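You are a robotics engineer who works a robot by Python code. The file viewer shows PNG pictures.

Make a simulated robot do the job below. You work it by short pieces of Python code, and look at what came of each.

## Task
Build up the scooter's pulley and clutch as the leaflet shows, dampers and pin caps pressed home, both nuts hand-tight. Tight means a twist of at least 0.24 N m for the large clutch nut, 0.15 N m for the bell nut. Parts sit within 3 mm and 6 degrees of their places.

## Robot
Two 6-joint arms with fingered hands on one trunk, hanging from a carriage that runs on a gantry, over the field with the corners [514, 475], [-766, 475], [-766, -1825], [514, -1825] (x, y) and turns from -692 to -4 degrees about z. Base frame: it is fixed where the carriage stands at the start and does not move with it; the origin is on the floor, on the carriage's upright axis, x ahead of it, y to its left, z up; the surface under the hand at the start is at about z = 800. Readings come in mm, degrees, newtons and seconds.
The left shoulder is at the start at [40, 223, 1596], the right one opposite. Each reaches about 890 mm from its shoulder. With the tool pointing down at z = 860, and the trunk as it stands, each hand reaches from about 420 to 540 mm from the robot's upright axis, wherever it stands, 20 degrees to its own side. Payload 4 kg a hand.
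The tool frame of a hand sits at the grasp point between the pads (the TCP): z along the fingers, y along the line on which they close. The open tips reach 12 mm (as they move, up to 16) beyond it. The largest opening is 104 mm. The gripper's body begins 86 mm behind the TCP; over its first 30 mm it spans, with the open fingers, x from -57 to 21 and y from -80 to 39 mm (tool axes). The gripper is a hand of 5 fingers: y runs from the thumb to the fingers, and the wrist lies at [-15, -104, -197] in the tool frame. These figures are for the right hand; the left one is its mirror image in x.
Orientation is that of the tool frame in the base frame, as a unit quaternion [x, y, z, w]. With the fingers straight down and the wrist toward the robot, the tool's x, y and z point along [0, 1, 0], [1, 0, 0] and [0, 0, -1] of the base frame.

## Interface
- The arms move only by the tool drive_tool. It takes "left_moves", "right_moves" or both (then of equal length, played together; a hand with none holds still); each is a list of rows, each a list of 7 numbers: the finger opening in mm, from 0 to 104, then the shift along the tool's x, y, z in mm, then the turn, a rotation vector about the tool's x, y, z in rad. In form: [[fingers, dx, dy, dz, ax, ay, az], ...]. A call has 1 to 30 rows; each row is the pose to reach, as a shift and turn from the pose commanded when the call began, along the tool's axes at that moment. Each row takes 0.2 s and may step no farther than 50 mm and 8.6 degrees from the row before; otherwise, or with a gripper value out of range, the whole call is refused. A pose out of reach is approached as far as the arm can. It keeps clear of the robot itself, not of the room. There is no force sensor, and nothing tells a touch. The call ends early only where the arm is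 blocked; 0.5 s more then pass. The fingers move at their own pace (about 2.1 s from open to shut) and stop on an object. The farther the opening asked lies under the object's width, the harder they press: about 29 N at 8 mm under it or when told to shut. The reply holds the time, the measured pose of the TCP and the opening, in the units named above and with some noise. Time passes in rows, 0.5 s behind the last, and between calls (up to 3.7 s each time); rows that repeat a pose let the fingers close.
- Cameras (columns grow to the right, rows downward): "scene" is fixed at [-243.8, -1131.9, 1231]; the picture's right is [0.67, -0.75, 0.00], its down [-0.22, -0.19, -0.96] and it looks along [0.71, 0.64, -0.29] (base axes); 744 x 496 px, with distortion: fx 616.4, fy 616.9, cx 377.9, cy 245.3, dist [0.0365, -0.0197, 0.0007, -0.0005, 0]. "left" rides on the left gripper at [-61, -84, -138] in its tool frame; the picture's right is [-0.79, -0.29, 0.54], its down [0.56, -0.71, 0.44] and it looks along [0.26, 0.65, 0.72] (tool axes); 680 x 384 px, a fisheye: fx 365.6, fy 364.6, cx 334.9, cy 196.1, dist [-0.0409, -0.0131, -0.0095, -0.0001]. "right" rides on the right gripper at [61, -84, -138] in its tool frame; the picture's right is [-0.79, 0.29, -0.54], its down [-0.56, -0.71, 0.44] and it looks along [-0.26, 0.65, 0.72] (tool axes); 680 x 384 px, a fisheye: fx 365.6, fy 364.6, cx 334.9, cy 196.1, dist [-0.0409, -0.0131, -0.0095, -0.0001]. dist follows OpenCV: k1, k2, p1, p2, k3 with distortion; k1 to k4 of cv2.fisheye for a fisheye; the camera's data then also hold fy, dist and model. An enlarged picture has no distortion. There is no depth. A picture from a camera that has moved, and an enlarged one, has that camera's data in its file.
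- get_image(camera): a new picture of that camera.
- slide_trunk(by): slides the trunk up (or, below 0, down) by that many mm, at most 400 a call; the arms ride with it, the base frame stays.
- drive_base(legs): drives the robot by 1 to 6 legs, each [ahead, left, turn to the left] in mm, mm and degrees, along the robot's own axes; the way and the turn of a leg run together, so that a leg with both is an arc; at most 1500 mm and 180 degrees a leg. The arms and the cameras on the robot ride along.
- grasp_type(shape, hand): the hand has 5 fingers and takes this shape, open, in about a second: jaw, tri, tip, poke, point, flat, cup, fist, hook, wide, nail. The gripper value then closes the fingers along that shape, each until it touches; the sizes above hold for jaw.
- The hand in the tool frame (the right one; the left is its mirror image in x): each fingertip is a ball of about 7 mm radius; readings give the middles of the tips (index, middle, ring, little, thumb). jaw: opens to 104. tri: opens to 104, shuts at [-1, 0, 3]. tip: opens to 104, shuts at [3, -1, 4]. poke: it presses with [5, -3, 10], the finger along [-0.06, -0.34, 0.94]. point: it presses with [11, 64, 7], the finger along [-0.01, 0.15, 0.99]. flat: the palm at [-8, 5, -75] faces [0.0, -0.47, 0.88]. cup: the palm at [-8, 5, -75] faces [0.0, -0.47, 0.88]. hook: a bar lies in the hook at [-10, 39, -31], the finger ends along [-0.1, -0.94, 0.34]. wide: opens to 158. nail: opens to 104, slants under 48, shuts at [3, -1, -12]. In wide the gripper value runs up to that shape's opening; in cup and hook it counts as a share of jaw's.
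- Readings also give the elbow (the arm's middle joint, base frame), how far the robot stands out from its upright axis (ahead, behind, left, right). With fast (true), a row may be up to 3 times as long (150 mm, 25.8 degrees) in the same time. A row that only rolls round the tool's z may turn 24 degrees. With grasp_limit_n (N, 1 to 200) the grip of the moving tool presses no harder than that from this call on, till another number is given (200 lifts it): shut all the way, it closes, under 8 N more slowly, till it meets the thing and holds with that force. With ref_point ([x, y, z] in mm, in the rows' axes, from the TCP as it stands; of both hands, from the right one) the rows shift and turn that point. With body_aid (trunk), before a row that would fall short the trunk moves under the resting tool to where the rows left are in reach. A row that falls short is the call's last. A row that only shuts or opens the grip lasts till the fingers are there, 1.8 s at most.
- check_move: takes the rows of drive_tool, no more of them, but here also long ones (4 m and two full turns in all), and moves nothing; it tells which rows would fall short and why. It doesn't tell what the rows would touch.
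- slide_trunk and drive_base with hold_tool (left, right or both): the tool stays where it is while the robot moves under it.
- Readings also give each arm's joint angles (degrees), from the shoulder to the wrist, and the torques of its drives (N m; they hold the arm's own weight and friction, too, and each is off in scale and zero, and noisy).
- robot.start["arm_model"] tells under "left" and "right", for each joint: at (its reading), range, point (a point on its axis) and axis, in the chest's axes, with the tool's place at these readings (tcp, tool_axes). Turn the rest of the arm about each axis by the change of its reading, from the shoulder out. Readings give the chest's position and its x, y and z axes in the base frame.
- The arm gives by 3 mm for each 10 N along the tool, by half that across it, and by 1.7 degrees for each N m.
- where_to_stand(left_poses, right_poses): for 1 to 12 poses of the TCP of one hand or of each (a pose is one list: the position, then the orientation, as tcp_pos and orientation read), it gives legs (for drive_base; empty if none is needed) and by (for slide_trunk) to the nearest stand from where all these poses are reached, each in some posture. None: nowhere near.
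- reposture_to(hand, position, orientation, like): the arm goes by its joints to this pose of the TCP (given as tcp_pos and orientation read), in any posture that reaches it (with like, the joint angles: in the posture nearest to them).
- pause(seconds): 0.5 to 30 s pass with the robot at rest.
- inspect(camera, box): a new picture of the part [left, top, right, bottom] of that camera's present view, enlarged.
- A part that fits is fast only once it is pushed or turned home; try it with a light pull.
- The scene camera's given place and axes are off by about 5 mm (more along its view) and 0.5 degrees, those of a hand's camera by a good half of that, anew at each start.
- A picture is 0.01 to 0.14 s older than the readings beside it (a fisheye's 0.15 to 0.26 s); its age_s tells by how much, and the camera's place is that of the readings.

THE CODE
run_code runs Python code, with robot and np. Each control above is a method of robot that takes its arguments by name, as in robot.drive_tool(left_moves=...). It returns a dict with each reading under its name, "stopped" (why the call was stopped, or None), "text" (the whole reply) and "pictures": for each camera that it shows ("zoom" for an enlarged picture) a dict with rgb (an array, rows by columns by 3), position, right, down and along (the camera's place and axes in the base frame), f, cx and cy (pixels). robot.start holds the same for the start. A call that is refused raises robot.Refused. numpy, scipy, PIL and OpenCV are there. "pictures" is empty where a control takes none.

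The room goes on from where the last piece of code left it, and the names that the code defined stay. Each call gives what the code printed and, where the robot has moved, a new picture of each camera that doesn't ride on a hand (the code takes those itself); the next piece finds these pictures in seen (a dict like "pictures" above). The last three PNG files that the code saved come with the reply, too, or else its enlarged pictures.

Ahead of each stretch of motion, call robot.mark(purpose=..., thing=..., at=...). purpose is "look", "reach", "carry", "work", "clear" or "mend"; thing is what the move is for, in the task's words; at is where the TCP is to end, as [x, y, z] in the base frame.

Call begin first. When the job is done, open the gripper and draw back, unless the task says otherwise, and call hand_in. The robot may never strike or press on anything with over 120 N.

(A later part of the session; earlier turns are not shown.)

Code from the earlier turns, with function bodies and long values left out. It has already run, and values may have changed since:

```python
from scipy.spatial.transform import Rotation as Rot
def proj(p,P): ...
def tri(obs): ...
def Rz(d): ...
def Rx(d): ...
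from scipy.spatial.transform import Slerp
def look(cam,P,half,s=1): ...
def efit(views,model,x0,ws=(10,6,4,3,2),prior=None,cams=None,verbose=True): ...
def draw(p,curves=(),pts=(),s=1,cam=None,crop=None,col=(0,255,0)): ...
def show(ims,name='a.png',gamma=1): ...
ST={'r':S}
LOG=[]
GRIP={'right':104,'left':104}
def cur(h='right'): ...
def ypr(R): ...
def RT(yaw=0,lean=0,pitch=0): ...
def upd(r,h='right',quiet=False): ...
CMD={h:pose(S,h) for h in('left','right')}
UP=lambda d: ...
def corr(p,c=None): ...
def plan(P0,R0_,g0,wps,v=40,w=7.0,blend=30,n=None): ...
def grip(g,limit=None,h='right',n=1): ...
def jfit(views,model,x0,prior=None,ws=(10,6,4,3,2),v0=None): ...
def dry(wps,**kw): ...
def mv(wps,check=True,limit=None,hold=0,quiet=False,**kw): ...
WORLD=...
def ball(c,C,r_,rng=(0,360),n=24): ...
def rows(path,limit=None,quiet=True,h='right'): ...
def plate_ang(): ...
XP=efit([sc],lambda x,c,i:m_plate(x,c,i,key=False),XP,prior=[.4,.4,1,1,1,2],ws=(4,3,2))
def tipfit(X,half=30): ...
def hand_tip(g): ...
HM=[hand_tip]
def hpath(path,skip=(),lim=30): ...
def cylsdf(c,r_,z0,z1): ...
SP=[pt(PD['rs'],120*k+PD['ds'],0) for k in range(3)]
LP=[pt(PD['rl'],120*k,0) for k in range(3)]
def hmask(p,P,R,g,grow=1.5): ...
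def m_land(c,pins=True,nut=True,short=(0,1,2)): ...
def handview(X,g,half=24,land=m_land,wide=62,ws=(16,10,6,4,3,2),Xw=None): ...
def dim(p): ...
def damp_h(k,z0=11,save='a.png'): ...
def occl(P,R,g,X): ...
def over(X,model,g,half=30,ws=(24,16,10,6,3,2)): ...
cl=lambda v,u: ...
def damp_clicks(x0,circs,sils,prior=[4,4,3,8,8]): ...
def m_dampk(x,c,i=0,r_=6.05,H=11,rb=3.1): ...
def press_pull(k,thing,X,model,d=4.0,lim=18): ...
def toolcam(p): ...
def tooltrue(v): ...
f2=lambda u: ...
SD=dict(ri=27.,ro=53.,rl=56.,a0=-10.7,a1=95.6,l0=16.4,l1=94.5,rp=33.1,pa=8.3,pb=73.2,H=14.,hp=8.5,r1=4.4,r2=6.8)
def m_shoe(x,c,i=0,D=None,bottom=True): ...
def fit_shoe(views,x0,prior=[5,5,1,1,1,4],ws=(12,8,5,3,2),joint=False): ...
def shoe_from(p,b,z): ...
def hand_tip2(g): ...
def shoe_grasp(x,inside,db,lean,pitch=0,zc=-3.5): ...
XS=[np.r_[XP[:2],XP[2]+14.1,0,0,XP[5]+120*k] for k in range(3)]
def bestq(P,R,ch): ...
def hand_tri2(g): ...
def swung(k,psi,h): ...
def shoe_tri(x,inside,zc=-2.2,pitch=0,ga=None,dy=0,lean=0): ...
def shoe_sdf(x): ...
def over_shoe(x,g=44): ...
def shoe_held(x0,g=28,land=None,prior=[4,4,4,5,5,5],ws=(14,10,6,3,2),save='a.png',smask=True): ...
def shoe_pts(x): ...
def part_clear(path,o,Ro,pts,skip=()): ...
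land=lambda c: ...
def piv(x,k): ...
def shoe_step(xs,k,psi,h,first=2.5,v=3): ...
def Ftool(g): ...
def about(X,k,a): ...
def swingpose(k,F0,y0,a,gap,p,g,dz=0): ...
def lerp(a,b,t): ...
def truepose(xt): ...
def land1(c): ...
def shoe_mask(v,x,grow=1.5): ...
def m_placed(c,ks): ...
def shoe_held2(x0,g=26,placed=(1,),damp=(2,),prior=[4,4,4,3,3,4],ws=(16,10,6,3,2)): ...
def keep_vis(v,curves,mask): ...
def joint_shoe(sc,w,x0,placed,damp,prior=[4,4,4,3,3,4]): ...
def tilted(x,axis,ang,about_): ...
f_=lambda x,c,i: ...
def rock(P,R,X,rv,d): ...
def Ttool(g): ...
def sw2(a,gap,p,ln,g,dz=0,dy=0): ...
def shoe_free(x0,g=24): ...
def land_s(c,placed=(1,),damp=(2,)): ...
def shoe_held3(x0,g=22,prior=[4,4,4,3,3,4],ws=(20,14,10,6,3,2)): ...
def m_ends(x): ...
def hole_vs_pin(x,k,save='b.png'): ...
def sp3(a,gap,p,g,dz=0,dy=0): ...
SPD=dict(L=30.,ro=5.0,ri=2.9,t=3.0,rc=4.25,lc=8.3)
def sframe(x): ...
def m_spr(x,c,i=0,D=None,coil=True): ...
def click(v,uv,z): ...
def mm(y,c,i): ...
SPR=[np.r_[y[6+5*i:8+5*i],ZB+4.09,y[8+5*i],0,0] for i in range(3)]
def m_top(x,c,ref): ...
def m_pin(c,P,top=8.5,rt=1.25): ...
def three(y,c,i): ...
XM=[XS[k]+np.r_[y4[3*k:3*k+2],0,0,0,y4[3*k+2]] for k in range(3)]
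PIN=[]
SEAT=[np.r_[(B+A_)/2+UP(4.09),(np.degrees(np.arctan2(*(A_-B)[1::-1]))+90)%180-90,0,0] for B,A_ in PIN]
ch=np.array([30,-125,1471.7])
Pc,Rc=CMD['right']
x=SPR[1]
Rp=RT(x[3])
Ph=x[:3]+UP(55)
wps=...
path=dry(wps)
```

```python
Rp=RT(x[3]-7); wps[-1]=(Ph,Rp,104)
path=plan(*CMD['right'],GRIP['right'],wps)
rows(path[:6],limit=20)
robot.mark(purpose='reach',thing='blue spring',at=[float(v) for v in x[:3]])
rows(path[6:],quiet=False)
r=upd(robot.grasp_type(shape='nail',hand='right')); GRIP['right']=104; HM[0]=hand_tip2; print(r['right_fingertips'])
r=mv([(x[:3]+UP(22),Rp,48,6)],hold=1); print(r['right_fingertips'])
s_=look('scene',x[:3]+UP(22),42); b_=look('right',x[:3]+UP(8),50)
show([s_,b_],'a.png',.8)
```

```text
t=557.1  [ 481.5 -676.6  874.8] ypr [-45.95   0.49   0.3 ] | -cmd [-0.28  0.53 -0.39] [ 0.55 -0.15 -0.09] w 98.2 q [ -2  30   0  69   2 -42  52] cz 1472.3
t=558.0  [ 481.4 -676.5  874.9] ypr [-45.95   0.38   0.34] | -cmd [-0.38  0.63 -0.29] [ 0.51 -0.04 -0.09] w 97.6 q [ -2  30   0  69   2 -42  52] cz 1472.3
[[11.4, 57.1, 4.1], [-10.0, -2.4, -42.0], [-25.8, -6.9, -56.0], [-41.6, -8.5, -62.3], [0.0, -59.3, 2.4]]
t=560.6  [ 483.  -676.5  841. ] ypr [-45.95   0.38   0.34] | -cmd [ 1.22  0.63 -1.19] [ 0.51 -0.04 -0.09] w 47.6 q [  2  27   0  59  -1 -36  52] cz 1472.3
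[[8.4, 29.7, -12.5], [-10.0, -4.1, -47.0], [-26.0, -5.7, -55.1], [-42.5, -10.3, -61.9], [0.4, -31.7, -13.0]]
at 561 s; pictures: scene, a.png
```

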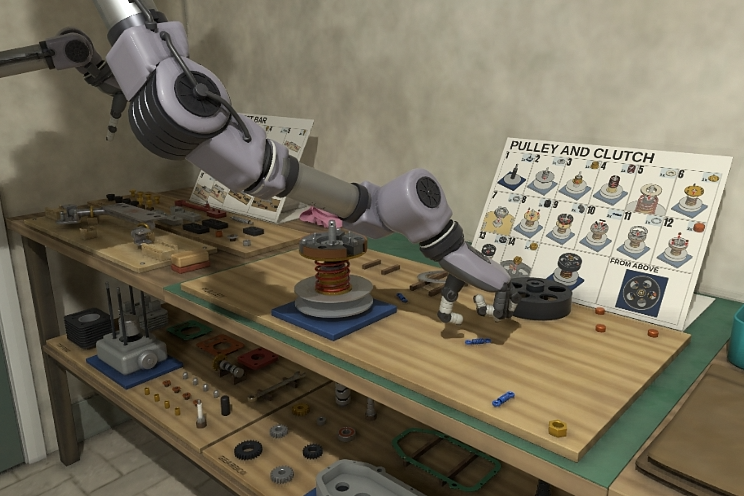

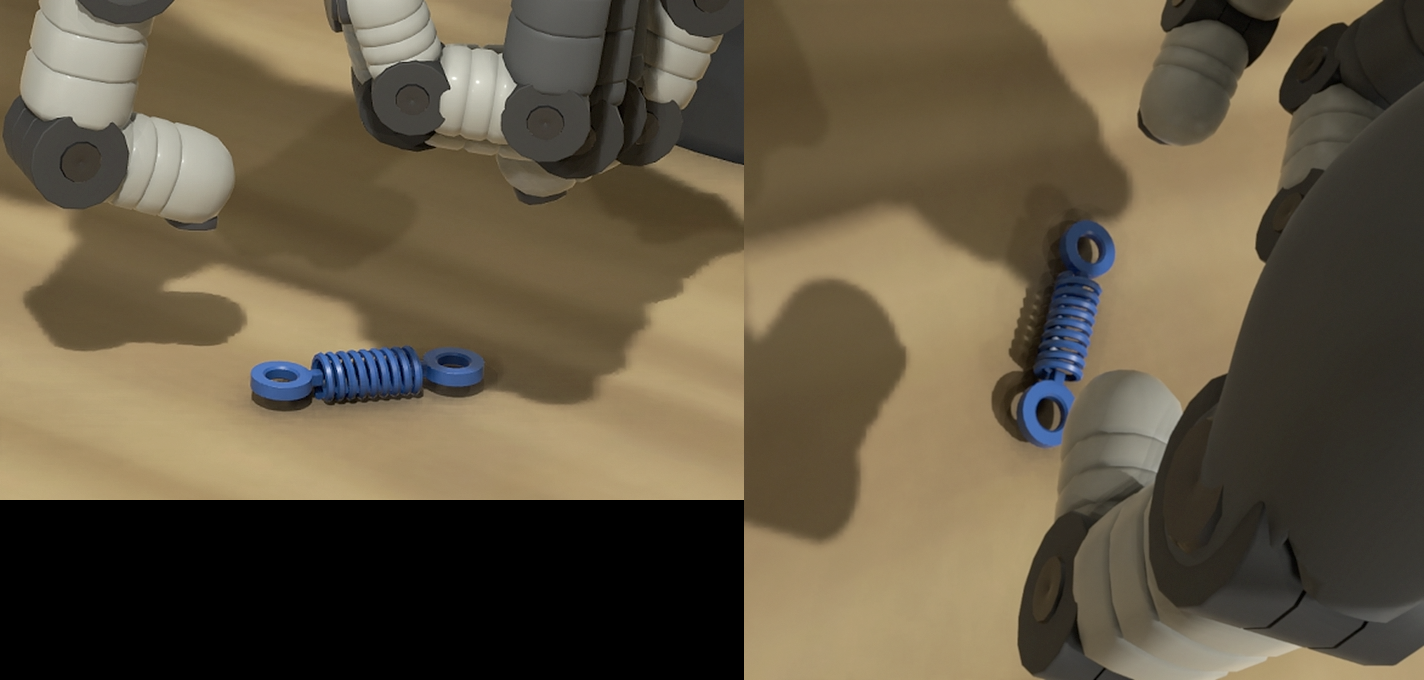

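```python
def hand_nail(g):
    h=g/2; s=np.radians(66); s2=np.radians(72)
    it=np.array([8.2,h+6.5,-14.5]); idp=it+[1,18*np.sin(s),-18*np.cos(s)]; ip=np.array([10,g/3+34,-46]); tt_=np.array([0,-h-7.6,-15]); ti=tt_+[0,-21*np.sin(s2),-21*np.cos(s2)]; tm=np.array([1,-35-g/6,-53])
    S_=[]
    def cap(p,q,r1,r2,n=5):
        for t in np.linspace(0,1,n): S_.append((*(np.array(p)*(1-t)+np.array(q)*t),r1*(1-t)+r2*t))
    def hous(p,r_,hw):
        for x_ in(-hw+1,0,hw-1):
            for a in np.radians(np.arange(0,360,30)): S_.append((p[0]+x_,p[1]+(r_-1)*np.cos(a),p[2]+(r_-1)*np.sin(a),1))
    cap(it,idp,7.1,7.1); hous(idp,7.4,7.6); cap(idp+(ip-idp)*.25,ip,8,9); cap(ip,(10,25,-80),10,13)
    cap(tt_,ti,7.6,7.8); hous(ti,8.2,8.3); cap(ti+(tm-ti)*.25,tm,9,10); cap(tm,(5,-42,-85),13,20)
    S_+=[(*(it+[0,-2,6.5]),1.8),(*(tt_+[0,2,6.6]),1.8)]
    for c in([((-10,-4,-49),7.5),((-10,9,-35),8.),((-10,32,-41),9),((-10,25,-80),13)],[((-26,-5,-58),7.5),((-28,2,-43),8),((-30,28,-41),9),((-30,22,-85),13)],[((-42,-8,-64),7.5),((-44,-6,-47),7.5),((-46,15,-46),8.5),((-47,18,-90),12)]):
        for (p,r1),(q,r2) in zip(c[:-1],c[1:]): cap(p,q,r1,r2,3)
    S_+=[(x_,y_,z_,17) for x_ in(5,-20,-42) for y_,z_ in((-5,-105),(-25,-115))]+[(-15,-104,-197,50),(-15,-85,-170,42),(-15,-55,-130,40),(61,-84,-138,22),(38,-88,-150,15)]
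    return np.array(S_,float)
HM[0]=hand_nail
b0=look('right',x[:3]+UP(8),50); b0['vp']=np.zeros(6); b0['mask']=hmask(b0,*cur(),48,.5); D_=dict(SPD,ref=x)
jfit([b0],lambda _,c,i:m_spr(x,c,i,D_),[0.],ws=(20,14,8,5,3,2)); Pt,Rt=tooltrue(b0); print('true-cmd',Pt-CMD['right'][0],'spring in tool',Rt.T@(x[:3]-Pt))
s_=look('scene',x[:3]+UP(45),50); H=hand_nail(48); c=corr(s_); 
def balls(c,P,R,H,zmin=-70): return [ball(c,R@h[:3]+P,h[3]) for h in H if h[3]>5 and h[2]>zmin]
key=np.array([h for h in H if h[3]>5 and h[2]>-70])
show([draw(s_,balls(c,Pt,Rt,H)),draw(b0,m_spr(x,corr(b0))+balls(corr(b0),Pt-Rt@[.3,-1.9,-.3],Rt,H,-30))],'a.png',.7); show(s_,'b.png',.6)
```

```text
fit [ 0.    0.    0.    0.    0.16 -1.47  0.4 ] ['71% in, med 0.39']
true-cmd [-0.52  1.53 -0.34] spring in tool [-0.83  1.57 21.65]
at 561 s; pictures: a.png, b.png
```

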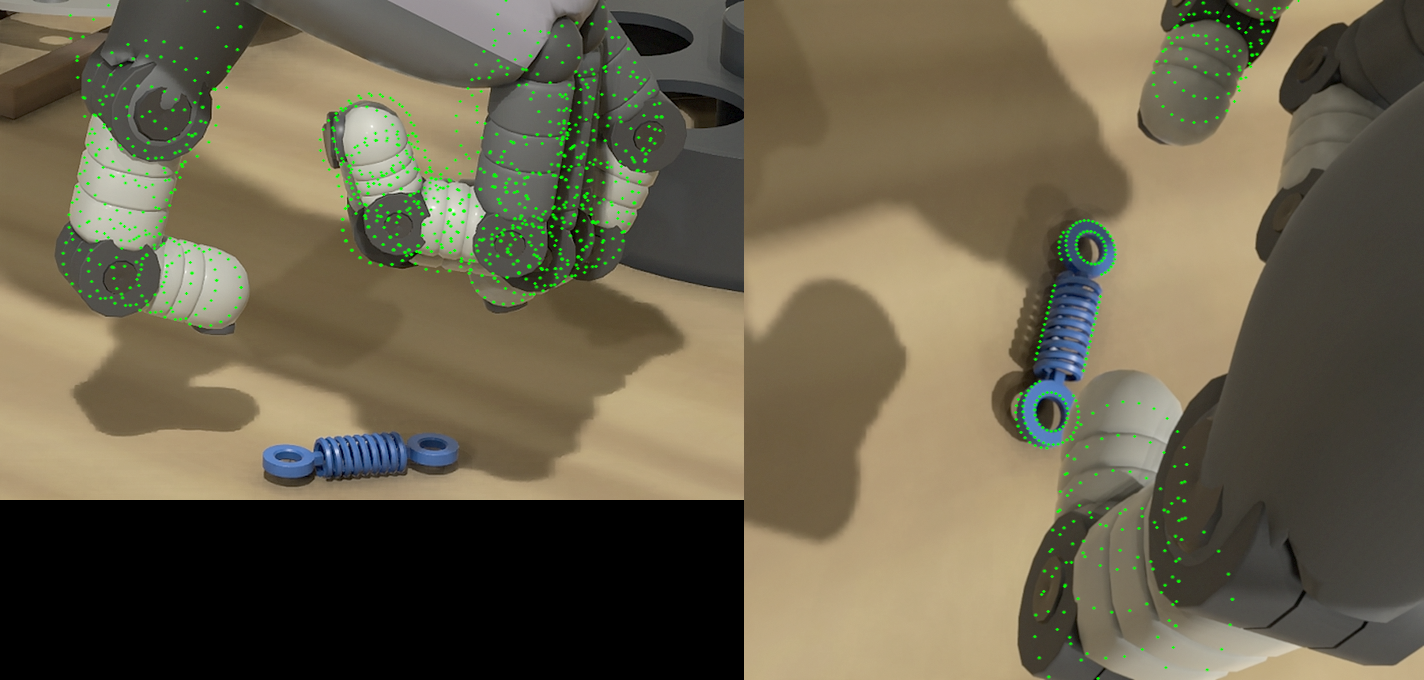

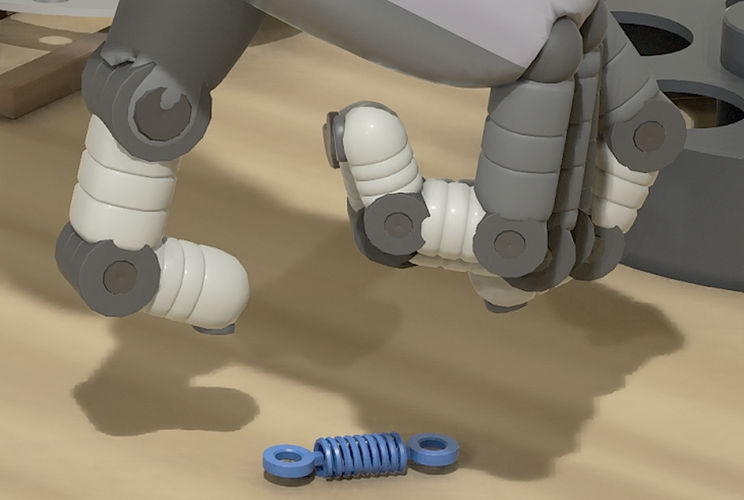

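```python
cs,cb=corr(s_),corr(b0)
def fitball(views,P0,r0,arcs):
    def f(y,c,i):
        U=ball(c,y[:3],y[3]); uv=proj(c,U)-proj(c,y[:3]) if False else None
        return [BALLARC(c,y[:3],y[3],*arcs[i])]
    return efit(views,f,np.r_[P0,r0],prior=[3,3,3,.3],ws=(10,6,4,2)),f
def BALLARC(c,P,r_,a,b,n=24):
    d=P-c['position']; L=np.linalg.norm(d); d/=L; u=c['right']-d*(c['right']@d); u/=np.linalg.norm(u); v=np.cross(d,u); t=np.radians(np.linspace(a,b,n))
    return P-d*r_*r_/L+r_*np.sqrt(1-r_*r_/L/L)*(np.outer(np.cos(t),u)+np.outer(np.sin(t),v))
T_=tri([(cs,(211,287)),(cb,(377,428))]); I_=tri([(cs,(504,271)),(cb,(435,105))]); print(T_,I_)
```

```text
(array([ 463.58, -654.12,  856.68]), array([1.74, 1.74])) (array([ 507.41, -690.97,  854.39]), array([1.71, 1.71]))
at 561 s; pictures: none, as the robot has not moved
```

```python
def ftips(y,c,i):
    if i==0: return [BALLARC(c,y[:3],y[6],-70,50),BALLARC(c,y[3:6],y[7],115,175,12)]
    return [BALLARC(c,y[:3],y[6],-175,-20),BALLARC(c,y[3:6],y[7],10,105,16),BALLARC(c,y[3:6],y[7],165,195,6)]+m_spr(x,c,1,D_)
bb=dict(b0); bb.pop('mask'); v0=b0['vp'].copy(); bb['vp']=np.zeros(6)
yt=jfit([s_,bb],ftips,np.r_[T_[0],I_[0],7.6,7.1],prior=[3]*6+[.3,.3],ws=(16,12,8,5,3,2),v0=v0)
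show([draw(v,ftips(yt,corr(v),i)) for i,v in enumerate((s_,bb))],'a.png',.7)
Pt,Rt=tooltrue(bb); print('true-cmd',Pt-CMD['right'][0]); print('thumb',Rt.T@(yt[:3]-Pt),'index',Rt.T@(yt[3:6]-Pt),'spring',Rt.T@(x[:3]-Pt))
Pc,Rc=CMD['right']; print('in cmd frame: thumb',Rc.T@(yt[:3]-Pc),'index',Rc.T@(yt[3:6]-Pc))
```

```text
fit [ 464.11 -653.83  859.99  506.76 -690.88  853.84    7.65    7.05    0.      0.      0.      0.13   -1.5     0.39] ['2% in, med 1.48', '79% in, med 0.40']
true-cmd [-0.52  1.54 -0.33]
thumb [  2.85 -27.65 -17.98] index [  7.84  28.65 -12.06] spring [-0.83  1.58 21.66]
in cmd frame: thumb [  3.55 -29.02 -17.8 ] index [  8.35  27.27 -11.65]
at 561 s; pictures: a.png
```

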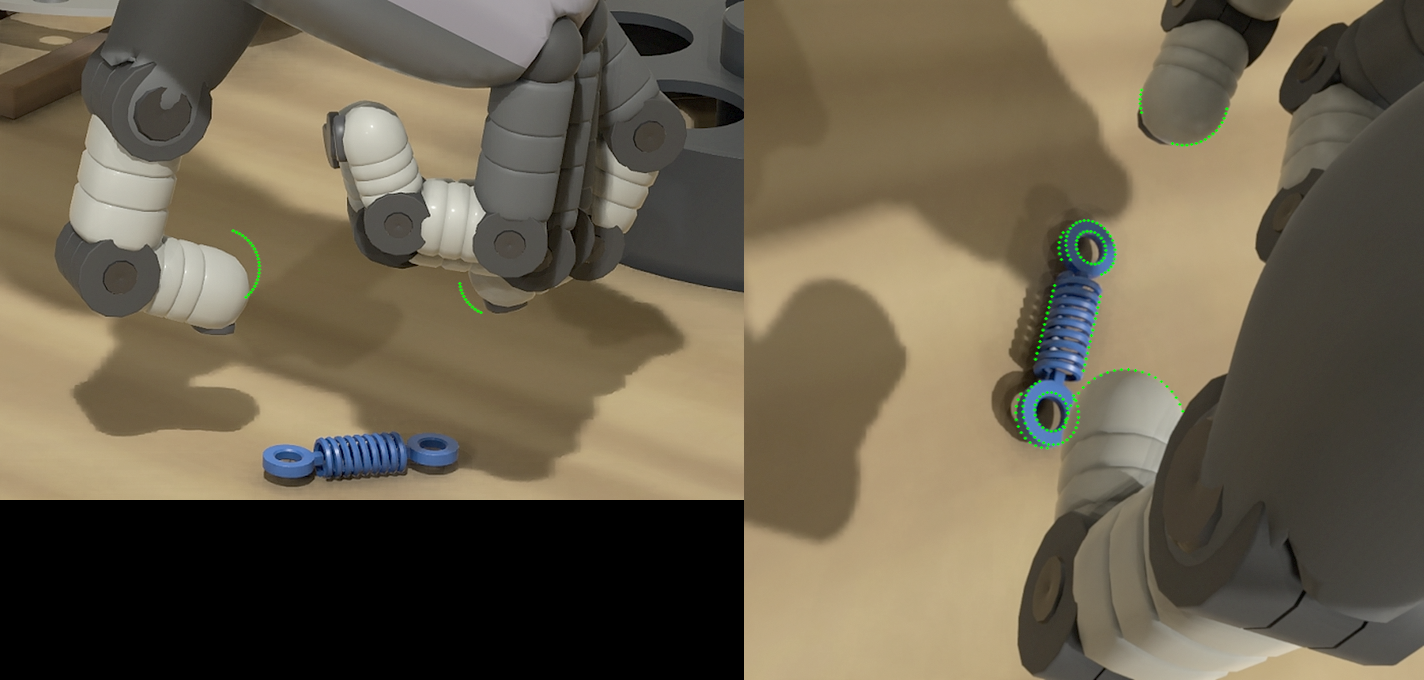

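```python
ft=np.array(ST['r']['right_fingertips']); Pm,Rm=cur()
s2=look('scene',x[:3]+UP(30),32); b2=look('right',x[:3]+UP(28),45)
for k_ in('position','right','down','along','vp'): b2[k_]=bb[k_]
TT=ft[[0,4]]@Rt.T+Pt
show([draw(v,[BALLARC(corr(v),TT[0],7.1,0,360,50),BALLARC(corr(v),TT[1],7.6,0,360,50)]+m_spr(x,corr(v)),TT) for v in(s2,b2)],'a.png',.7)
print(corr(b2)['position'],Rt.T@(corr(b2)['position']-Pt),corr(b2)['f'],corr(s2)['f'])
```

```text
[ 469.42 -574.42  979.13] [  62.5   -81.76 -136.48] 1122.4 7297.1
at 561 s; pictures: a.png
```

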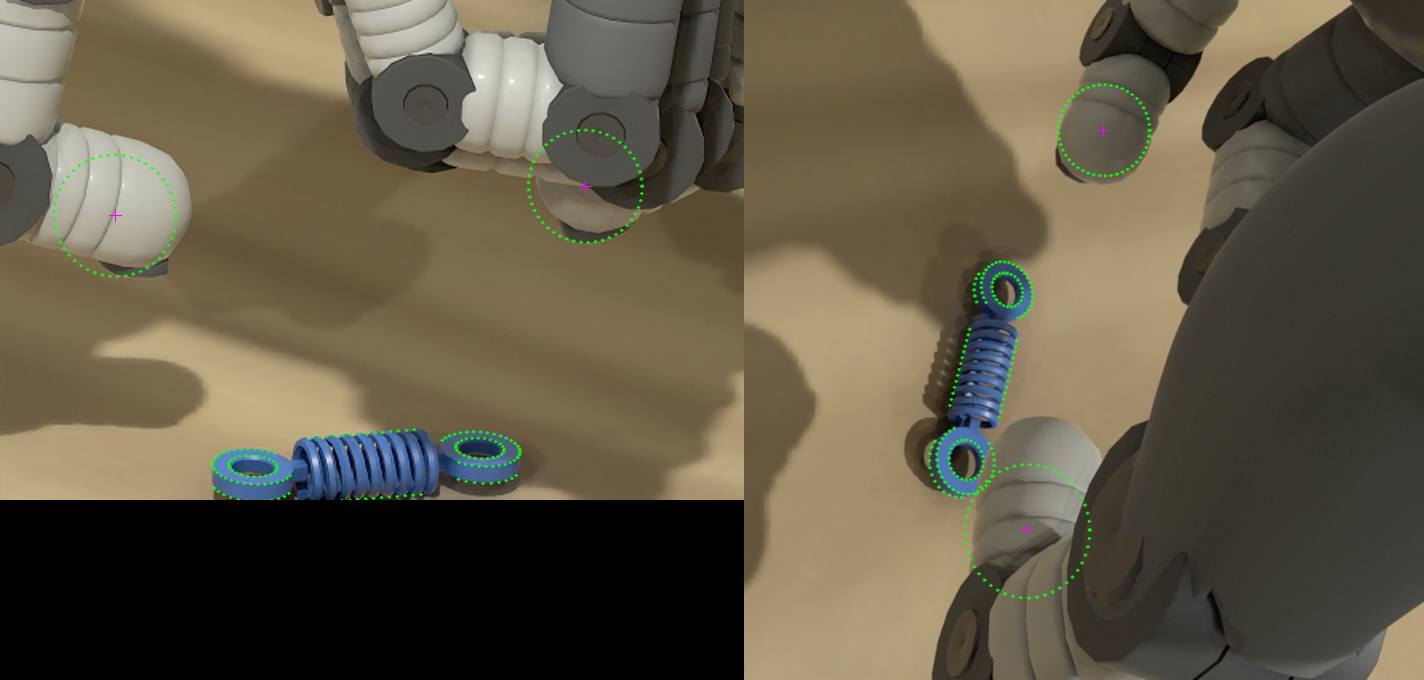

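```python
NOFF=np.array([4.2,-.3,-10.4])
def spr_pose(x,lean=-10,flip=0,skew=8.3):
    C,Rs=sframe(np.r_[x[:3],x[3]+180*flip,x[4]*(1-2*flip),x[5]*(1-2*flip)]); R=Rs@Rx(lean)@RT(-skew)
    return C+Rs@np.array([0,0,2.7])-R@np.array([4.2,-.3,-13.1]),R
ch=np.array(ST['r']['chest position'])
for k in range(3):
    for ln in(0,-6,-10,-14):
        P,R=spr_pose(SEAT[k],ln); print(k,ln,P,ypr(R),hpath([(P,R,40)],lim=12),hpath([(P+UP(2.5),R,46)],lim=12).get('spindle'),bestq(P,R,ch)[0],bestq(P+UP(35),R,ch)[0])
P,R=spr_pose(SPR[1],-10); print(P,ypr(R),bestq(P,R,ch)[0],hpath([(P,R,48)]))
```

```text
0 0 [ 408.15 -467.45  940.4 ] [-24.3   0.    0. ] {'plate': 6.6, 'dp0': 4.1, 'pins': 7.4, 'dp1': 9.2, 's1': -0.1, 's0': 0.3} None 30 24
0 -6 [ 407.78 -468.74  940.91] [-24.25  -5.94  -0.86] {'plate': 6.5, 'dp0': 4.2, 'pins': 7.5, 'dp1': 9.1, 's1': -0.1, 's0': 0.4} None 32 25
0 -10 [ 407.54 -469.57  941.33] [-24.17  -9.9   -1.44] {'plate': 6.5, 'dp0': 4.1, 'pins': 7.6, 'dp1': 8.9, 's1': -0.1, 's0': 0.4} None 31 26
0 -14 [ 407.31 -470.38  941.8 ] [-24.05 -13.86  -2.  ] {'plate': 6.5, 'dp0': 4.1, 'pins': 7.7, 'dp1': 8.8, 's1': -0.0, 's0': 0.6} None 28 27
1 0 [ 441.29 -428.28  940.4 ] [-83.8   0.    0. ] {'spindle': -3.7, 'plate': 6.6, 'pins': 7.7, 'dp1': 3.7, 'dp2': 8.4, 's1': -0.1, 's2': 0.3} -1.2 16 15
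1 -6 [ 439.99 -428.61  940.91] [-83.76  -5.94  -0.86] {'spindle': -0.5, 'plate': 6.6, 'pins': 7.6, 'dp1': 3.6, 'dp2': 8.5, 's1': -0.1, 's2': 0.4} 2.0 16 15
1 -10 [ 439.15 -428.83  941.33] [-83.68  -9.9   -1.44] {'spindle': 1.4, 'plate': 6.6, 'pins': 7.5, 'dp1': 3.6, 'dp2': 8.6, 's1': -0.1, 's2': 0.4} 3.8 16 15
1 -14 [ 438.34 -429.04  941.8 ] [-83.56 -13.86  -2.  ] {'spindle': 3.2, 'plate': 6.6, 'pins': 7.4, 'dp1': 3.6, 'dp2': 8.7, 's1': -0.0, 's2': 0.6} 5.7 15 14
2 0 [ 398.76 -417.94  940.4 ] [35.12  0.    0.  ] {'spindle': -3.7, 'plate': 6.8, 'dp0': 8.3, 'pins': 8.0, 'dp2': 4.1, 's0': 0.3, 's2': -0.1} -1.2 26 20
2 -6 [ 399.69 -418.92  940.91] [35.17 -5.94 -0.86] {'spindle': -1.1, 'plate': 6.8, 'dp0': 8.5, 'pins': 7.8, 'dp2': 4.0, 's0': 0.4, 's2': -0.1} 1.3 25 19
2 -10 [ 400.28 -419.55  941.33] [35.25 -9.9  -1.44] {'spindle': 0.8, 'plate': 6.8, 'dp0': 8.5, 'pins': 7.7, 'dp2': 4.0, 's0': 0.4, 's2': -0.1} 3.2 24 18
2 -14 [ 400.86 -420.15  941.8 ] [ 35.37 -13.86  -2.  ] {'spindle': 2.8, 'plate': 6.8, 'dp0': 8.6, 'pins': 7.6, 'dp2': 4.0, 's0': 0.6, 's2': -0.0} 5.2 24 18
[ 477.52 -681.92  810.72] [-47.03  -9.9   -1.44] 23 {'board': 0.0, 'mat': 13.1}
at 561 s; pictures: none, as the robot has not moved
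```

```python
e=Pt-CMD['right'][0]; Pg,Rg=spr_pose(SPR[1],-12)
r=mv([(Pg-e+UP(12),Rg,49,5),(Pg-e+UP(4),Rg,49,3)],w=3,blend=3,hold=1); print(r['right_fingertips'])
def over_spr(x,g=48,half=34):
    s=look('scene',x[:3]+UP(6),26); b=look('right',x[:3]+UP(4),half); b['vp']=np.zeros(6); b['mask']=hmask(b,*cur(),g,2); D=dict(SPD,ref=x)
    jfit([b],lambda _,c,i:m_spr(x,c,i,D),[0.],ws=(26,18,10,5,3,2)); Pt,Rt=tooltrue(b); print('true-cmd',Pt-CMD['right'][0])
    TT=np.array(ST['r']['right_fingertips'])[[0,4]]@Rt.T+Pt; C,R=sframe(x); print('tips in spring frame',(TT-C)@R)
    show([draw(v,[BALLARC(corr(v),TT[0],7.1,0,360,50),BALLARC(corr(v),TT[1],7.6,0,360,50)]+m_spr(x,corr(v)),TT) for v in(s,b)],'a.png',.7); return Pt,Rt,s,b
Pt,Rt,s_,b_=over_spr(SPR[1])
```

```text
t=562.7  [ 477.2 -684.8  815.7] ypr [-47.13 -11.87  -1.64] | -cmd [-0.58 -1.01  0.42] [ 0.07  0.05 -0.15] w 47.8 q [  9  22   0  43 -23 -35  60] cz 1472.3
[[8.4, 29.7, -12.5], [-10.0, -4.1, -47.0], [-26.0, -5.7, -55.1], [-42.5, -10.3, -61.9], [0.4, -31.7, -13.0]]
fit [ 0.   -0.    0.    0.    1.23 -0.29  1.41] ['83% in, med 0.33']
true-cmd [-1.73  0.46 -0.54]
tips in spring frame [[ 30.06  -1.99   5.92]
 [-31.85  -0.82   6.29]]
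at 563 s; pictures: scene, a.png
```

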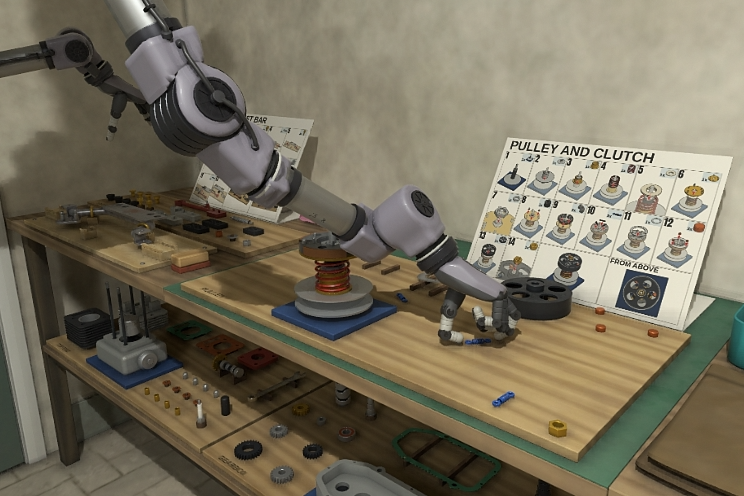

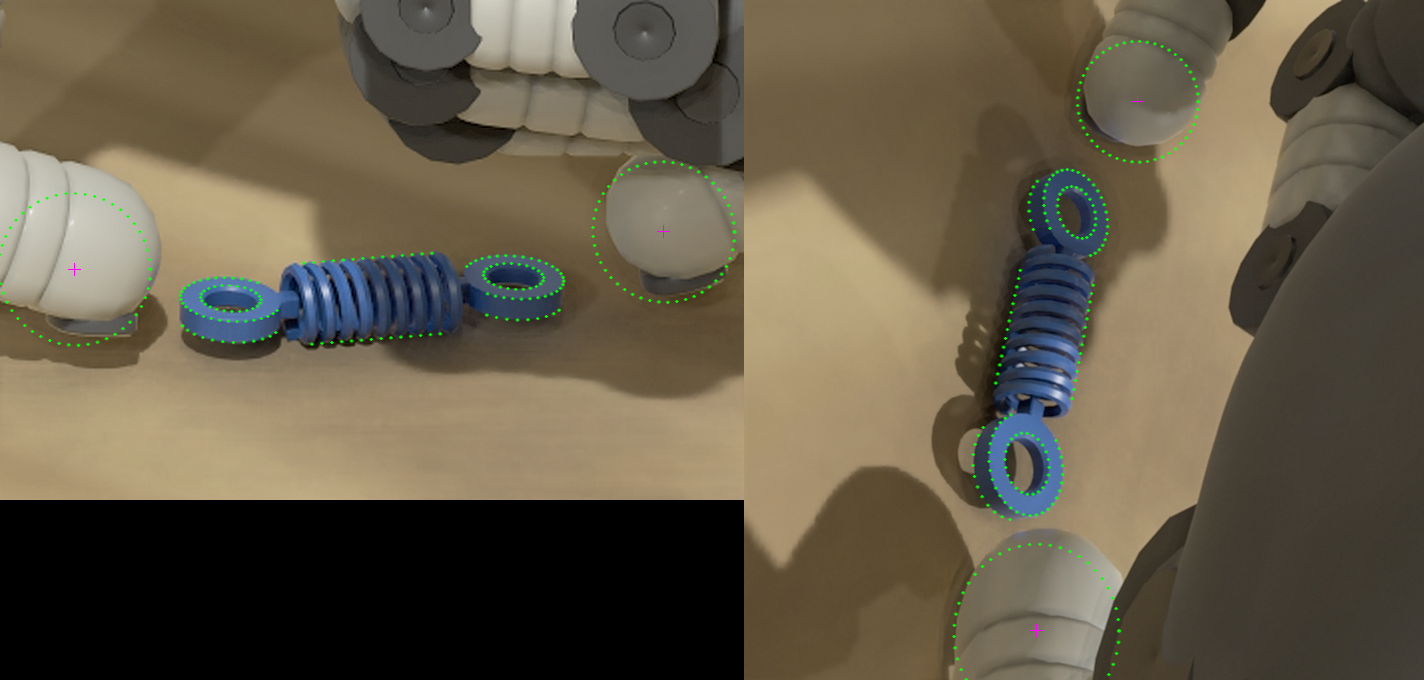

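```python
Pc,Rc=CMD['right']; C,Rs=sframe(SPR[1]); dd=Rs@np.array([-1.0,.8,0])
r=rows([(Pc+dd*.6+UP(-1.5),Rc,49),(Pc+dd+UP(-3.3),Rc,49),(Pc+dd+UP(-4.9),Rc,49),(Pc+dd+UP(-5),Rc,49)],quiet=False); print(r['right_joint torques'],LOG[-2]['right_joint torques'],r['right_fingertips'])
s1=look('scene',C+UP(4),26)
r=grip(0,limit=5,n=1); print(r['right_joint torques'],r['right_fingertips'])
s2=look('scene',C+UP(4),26); b2=look('right',C+UP(4),34)
show([np.vstack([draw(s,m_spr(SPR[1],corr(s)))[80:420] for s in(s1,s2)]),b2['rgb']],'a.png',.7)
```

```text
t=564.0  [ 477.8 -683.2  810.2] ypr [-47.02 -11.76  -1.67] | -cmd [ 0.3  -0.66 -0.08] [ 0.12 -0.05 -0.03] w 47.6 q [ 10  22   0  42 -24 -34  61] cz 1472.4
[9.35, 8.62, -0.3, 4.89, -0.51, 0.15, -0.15] [10.58, 9.96, -0.28, 6.0, -0.9, 0.12, -0.06] [[9.4, 28.9, -12.0], [-10.0, -4.1, -47.0], [-26.0, -5.7, -55.1], [-42.5, -10.3, -61.9], [0.4, -31.7, -13.0]]
t=564.7  [ 478.9 -684.   810.9] ypr [-47.11 -11.7   -1.83] | -cmd [ 1.4  -1.46  0.62] [ 0.04 -0.21 -0.12] w 37.7 q [ 10  22   0  42 -24 -34  61] cz 1472.3
   tips [[7.5, 23.8, -11.5], [-10.0, -4.1, -47.0]] [-0.7, -26.2, -13.1]
[8.74, 7.79, -0.37, 4.69, -0.45, -0.21, -0.21] [[7.5, 23.8, -11.5], [-10.0, -4.1, -47.0], [-26.0, -5.7, -55.1], [-42.5, -10.3, -61.9], [-0.7, -26.2, -13.1]]
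at 565 s; pictures: scene, a.png
```

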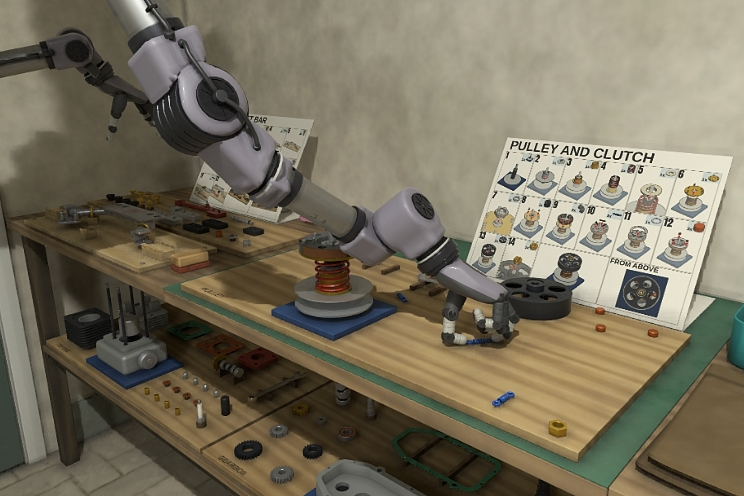

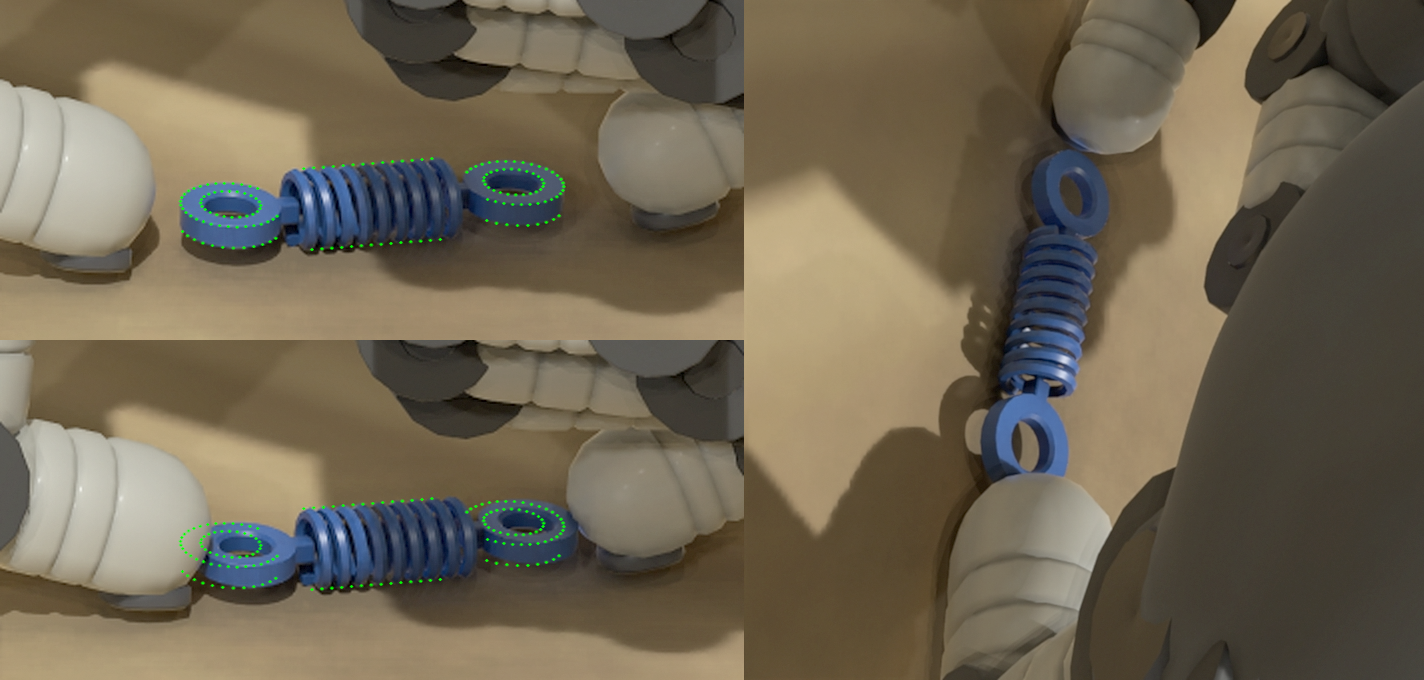

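```python
Pc,Rc=CMD['right']; robot.mark(purpose='carry',thing='blue spring',at=[float(v) for v in spr_pose(SEAT[1],-12)[0]])
r=rows([(Pc+UP(h),Rc,0) for h in(3,9,17,24,25)],quiet=False); print(r['right_fingertips'])
def spr_held(x0,half=34,prior=[3,3,3,5,5,15],ws=(22,14,8,5,3,2),land=None,g=38):
    s=look('scene',x0[:3],26); b=look('right',x0[:3],half); b['vp']=np.zeros(6); D=dict(SPD,ref=x0); f=lambda x,c,i:m_spr(x,c,i,D)
    xa=efit([s],f,x0,prior=[1,1,3,2,5,5],ws=ws)
    x=jfit([s,b],f,xa,prior=prior,ws=ws); Pt,Rt=tooltrue(b); print('true-cmd',Pt-CMD['right'][0])
    show([draw(v,f(x,corr(v),0)) for v in(s,b)],'a.png',.7); return x,s,b
xh,s_,b_=spr_held(SPR[1]+np.r_[Rs@[1.4,0,24],0,0,0])
```

```text
t=566.2  [ 476.8 -682.5  834.6] ypr [-47.13 -11.72  -1.57] | -cmd [-0.7   0.04 -0.68] [ 0.21 -0.02 -0.15] w 31.9 q [  6  23   0  52 -19 -40  57] cz 1472.3
[[8.0, 22.2, -11.1], [-9.8, -2.9, -57.1], [-26.4, -4.6, -64.1], [-42.3, -9.2, -68.8], [-0.5, -25.2, -13.2]]
fit [ 483.46 -679.09  842.23  -38.61   -4.12   -7.32] ['30% in, med 1.08']
fit [ 484.6  -679.64  841.22  -35.67   -5.66  -19.26    0.      0.     -0.      0.96   -1.08    0.08] ['29% in, med 1.00', '25% in, med 0.89']
true-cmd [-0.52  1.15  1.17]
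at 566 s; pictures: scene, a.png
```

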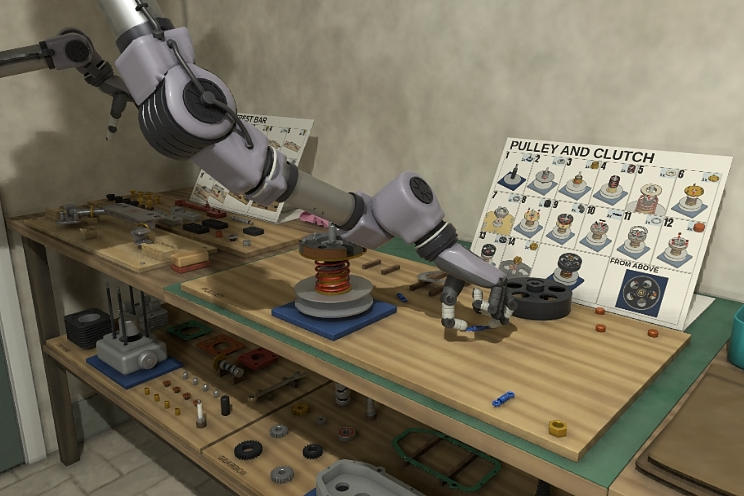

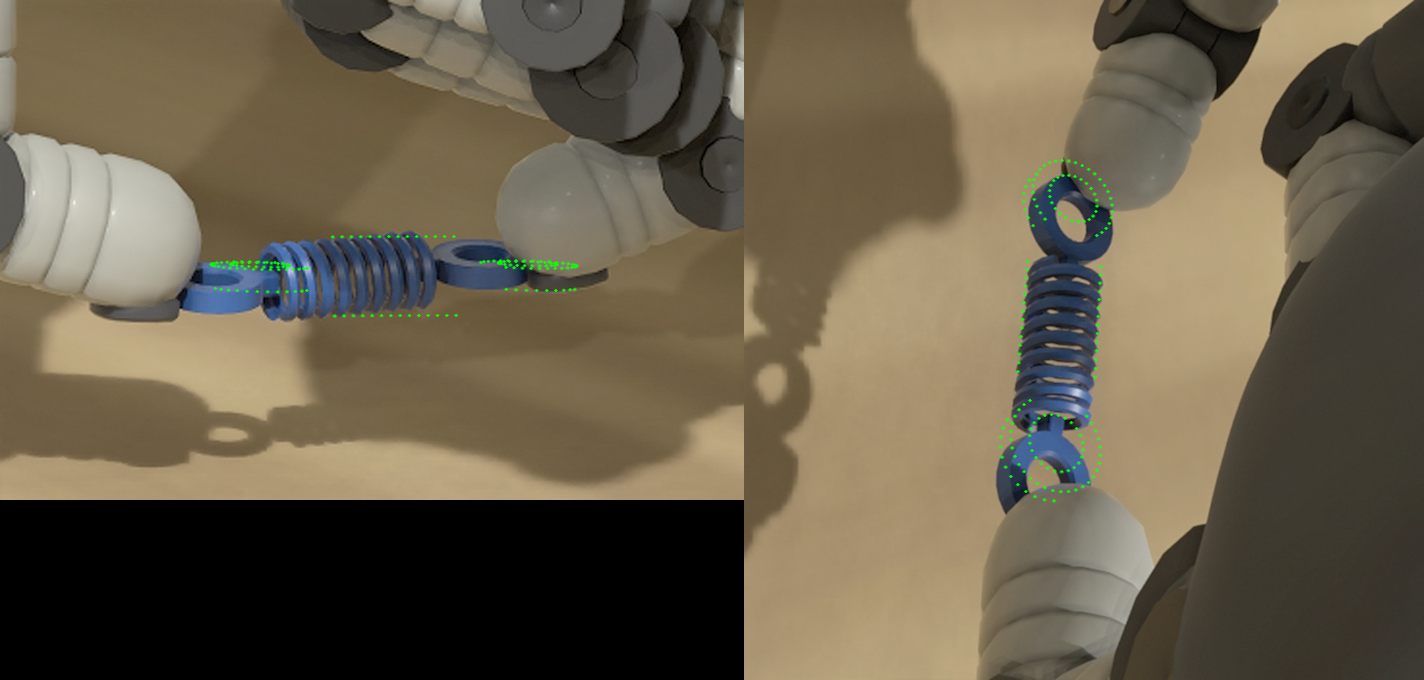

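```python
def spr_from(s,b,es,eb):
    E=[tri([(corr(s),p),(corr(b),q)]) for p,q in zip(es,eb)]; print([e[1] for e in E]); a_,b_=E[0][0],E[1][0]; d=b_-a_
    return np.r_[(a_+b_)/2-UP(1.24),np.degrees(np.arctan2(d[1],d[0])),np.degrees(np.arcsin(d[2]/np.linalg.norm(d))),0]
def m_spr2(x,c,i=0,D=None,lim=(75,75)):
    "as m_spr, but without the outer ends of the eyes that the fingers cover"
    C,R=sframe(x); full=m_spr(x,c,i,D); ref=D['ref']; key='keep%d'%(np.linalg.norm(c['position']-C)>500)
    if key not in D:
        Cr,Rr=sframe(ref); D[key]=[np.nonzero(abs((q-Cr)@Rr[:,0])<15.5+(0 if j else 0))[0] for j,q in enumerate(m_spr(ref,c,i,D))]
    o=[]
    for q,ix in zip(full,D[key]):
        for part in np.split(ix,np.nonzero(np.diff(ix)>1)[0]+1):
            if len(part)>2: o.append(q[part])
    return o
def spr_fit(s,b,x0,L=None,ws=(10,6,4,3,2),prior=[3,3,3,5,5,15],save='a.png'):
    D=dict(SPD,ref=x0); f=lambda x,c,i:m_spr2(x,c,i,D)+(L[i] if L else []); v0=b['vp'].copy(); b['vp']=np.zeros(6)
    x=jfit([s,b],f,x0,prior=prior,ws=ws,v0=v0); Pt,Rt=tooltrue(b); print('true-cmd',Pt-CMD['right'][0])
    show([draw(v,f(x,corr(v),i)) for i,v in enumerate((s,b))],save,.7); return x
x0=spr_from(s_,b_,[(232,279),(482,254)],[(301,478),(331,219)]); print(x0); x0[5]=-5
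xh=spr_fit(s_,b_,x0); Pt,Rt=tooltrue(b_); C,Rs_=sframe(xh); print('in tool',Rt.T@(C-Pt),Rt.T@Rs_)
```

```text
[array([0.15, 0.15]), array([0.61, 0.61])]
[ 482.02 -676.97  841.27  -33.17   -0.41    0.  ]
fit [ 481.1  -676.14  841.39  -33.94   -1.46   -6.93   -0.      0.     -0.      0.13   -0.01    0.27] ['83% in, med 0.46', '75% in, med 0.54']
true-cmd [-1.34  1.69  0.05]
in tool [ 5.44  0.08 -7.33] [[ 0.23  0.97 -0.08]
 [ 0.97 -0.23  0.03]
 [ 0.01 -0.09 -1.  ]]
at 566 s; pictures: a.png
```

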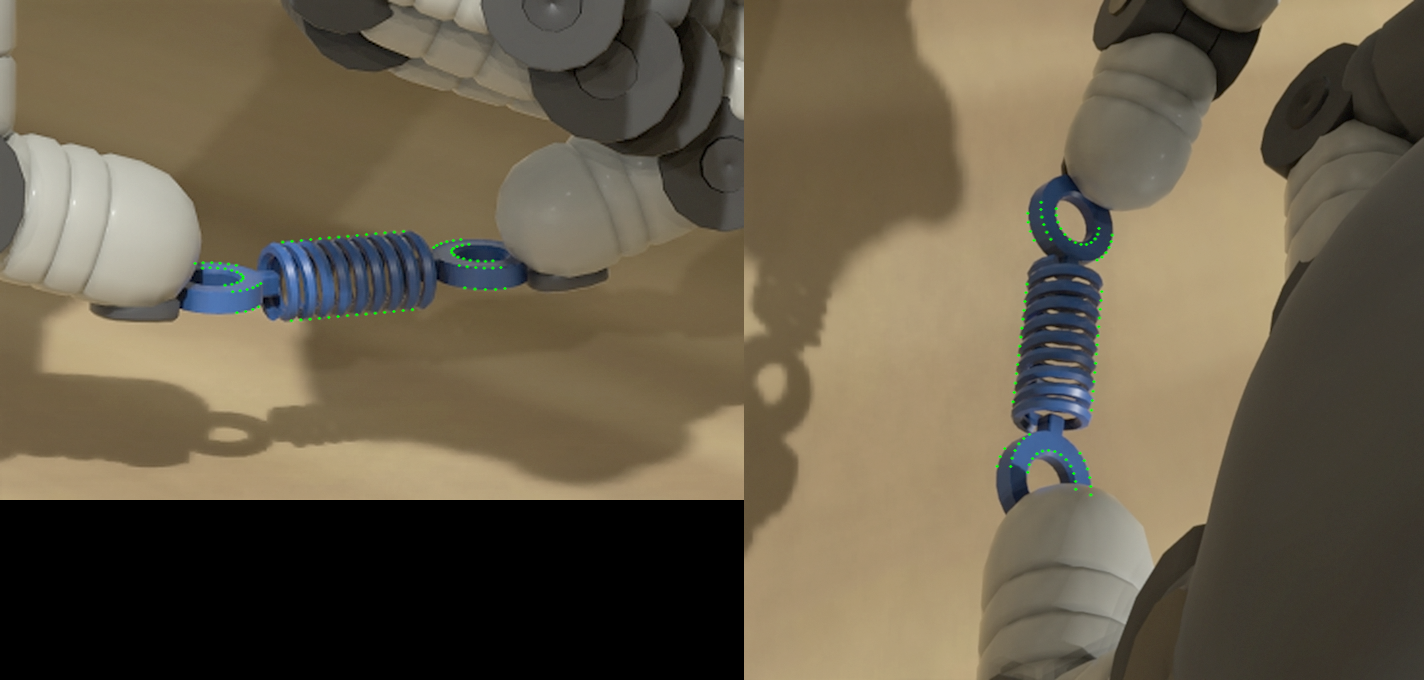

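```python
def spr_rel(x,P,R): C,Rs=sframe(x); return R.T@(C-P),R.T@Rs
def spr_abs(o,Ro,P,R):
    Rs=R@Ro; e=Rot.from_matrix(Rs).as_euler('ZYX',degrees=True); return np.r_[P+R@o,e[0],-e[1],e[2]]
def spr_to(x,xt,PR=None):
    o,Ro=spr_rel(x,*(PR or CMD['right'])); C,Rs=sframe(xt); R=Rs@Ro.T; return C-R@o,R
so,sR=spr_rel(xh,*CMD['right']); sot,sRt=spr_rel(xh,Pt,Rt)
Pq,Rq=spr_to(xh,SEAT[1]+[0,0,22,0,0,0]); print(Pq,ypr(Rq),bestq(Pq,Rq,ch))
Pc,Rc=CMD['right']; Rm_=Slerp([0,1],Rot.from_matrix([Rc,Rq]))(.35).as_matrix()
r=mv([(np.array([482,-610,872.]),Rm_,0,22)],w=4,hold=0); print(r['right_fingertips'])
def spr_look(x0,half=34):
    s=look('scene',x0[:3],26); b=look('right',x0[:3],half); b['vp']=np.zeros(6); Pt,Rt=tooltrue(b); xg=spr_abs(sot,sRt,Pt,Rt)
    D=dict(SPD,ref=xg); xa=efit([b],lambda x,c,i:m_spr2(x,c,i,D),xg,prior=[2,2,1,4,3,8],ws=(14,10,6,3,2)); o,Ro=spr_rel(xa,Pt,Rt); print('moved in grip',o-sot,np.degrees(Rot.from_matrix(Ro@sRt.T).as_rotvec()))
    return xa,s,b
xa,s_,b_=spr_look(spr_abs(so,sR,*CMD['right'])); xh=spr_fit(s_,b_,xa,ws=(20,14,8,5,3,2))
```

```text
[ 439.29 -429.88  965.86] [-88.83  -4.8   -1.56] (15, array([ -0.95,  -7.31,   0.  ,  94.87, -46.24, -95.73,  83.28]))
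t=567.6  [ 481.6 -612.6  870.5] ypr [-61.72  -9.07  -2.21] | -cmd [-0.4 -2.6 -1.5] [ 0.2  -0.27 -0.09] w 31.9 q [  3  17   0  69 -24 -62  70] cz 1472.3
[[8.0, 22.2, -11.1], [-9.8, -2.9, -57.1], [-26.4, -4.6, -64.1], [-42.3, -9.2, -68.8], [-0.5, -25.2, -13.2]]
fit [ 486.55 -605.77  876.79  -47.79    0.19   -6.2 ] ['76% in, med 0.43']
moved in grip [0.04 0.21 0.35] [-1.15 -1.56 -0.64]
fit [ 486.36 -604.95  877.43  -47.15   -0.7   -20.84    0.      0.      0.      0.22   -0.33   -0.31] ['36% in, med 1.10', '43% in, med 0.95']
true-cmd [-1.04  1.21 -0.77]
at 568 s; pictures: scene, a.png
```

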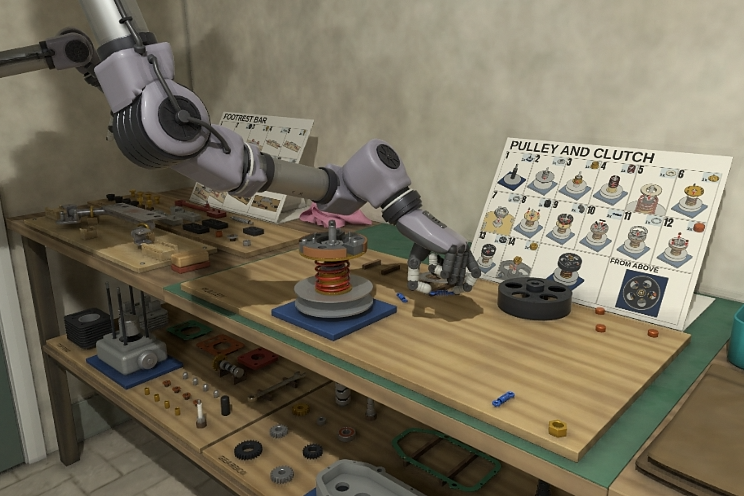

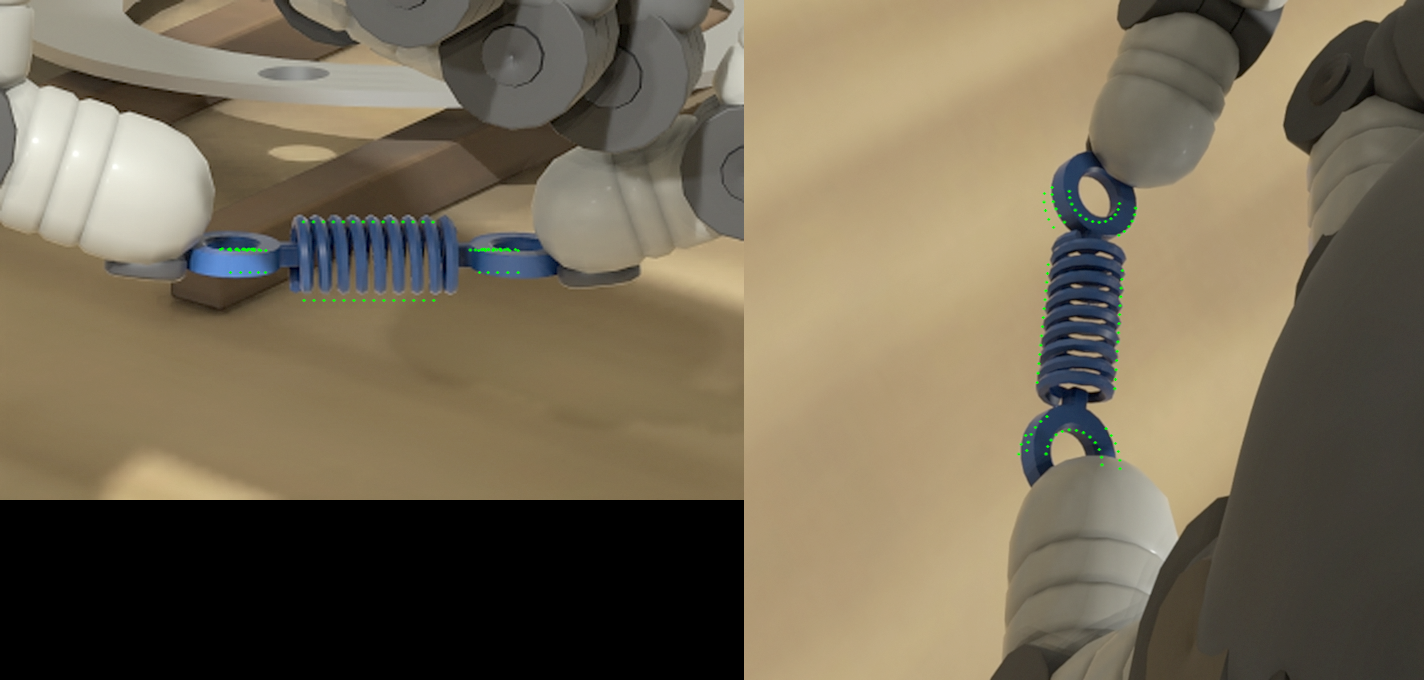

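```python
Pq,Rq=spr_to(spr_abs(so,sR,*CMD['right']),SEAT[1]+[0,0,13,0,0,0]); print(Pq,ypr(Rq))
wps=[(np.array([468,-525,962.]),Slerp([0,1],Rot.from_matrix([CMD['right'][1],Rq]))(.7).as_matrix(),0,30),(Pq+[0,-4,16],Rq,0,22),(Pq+UP(7),Rq,0,5),(Pq,Rq,0,3)]
path=dry(wps,w=4,blend=25); print(hpath([(P,R,34) for P,R,g in path]))
```

```text
[ 439.29 -429.88  956.86] [-88.83  -4.8   -1.56]
16 rows; ik err 0.0 q [ -1.  -7.  72. -46. -97.  70.] [  2.  16.  96. -25. -65.  84.] step 6.0 {'spindle': (-1, 'tip'), 'sleeve': (6, 'tip'), 'hub': (18, 'tip'), 'plate': (-8, 'tip')}
every row is in reach
{'thread': 28.5, 'spindle': 8.6, 'plate': 13.9, 'cnut': 26.0, 'pins': 13.8, 'dp1': 19.6, 'dp2': 23.5, 's1': 10.0, 's2': 8.5}
at 568 s; pictures: scene
```

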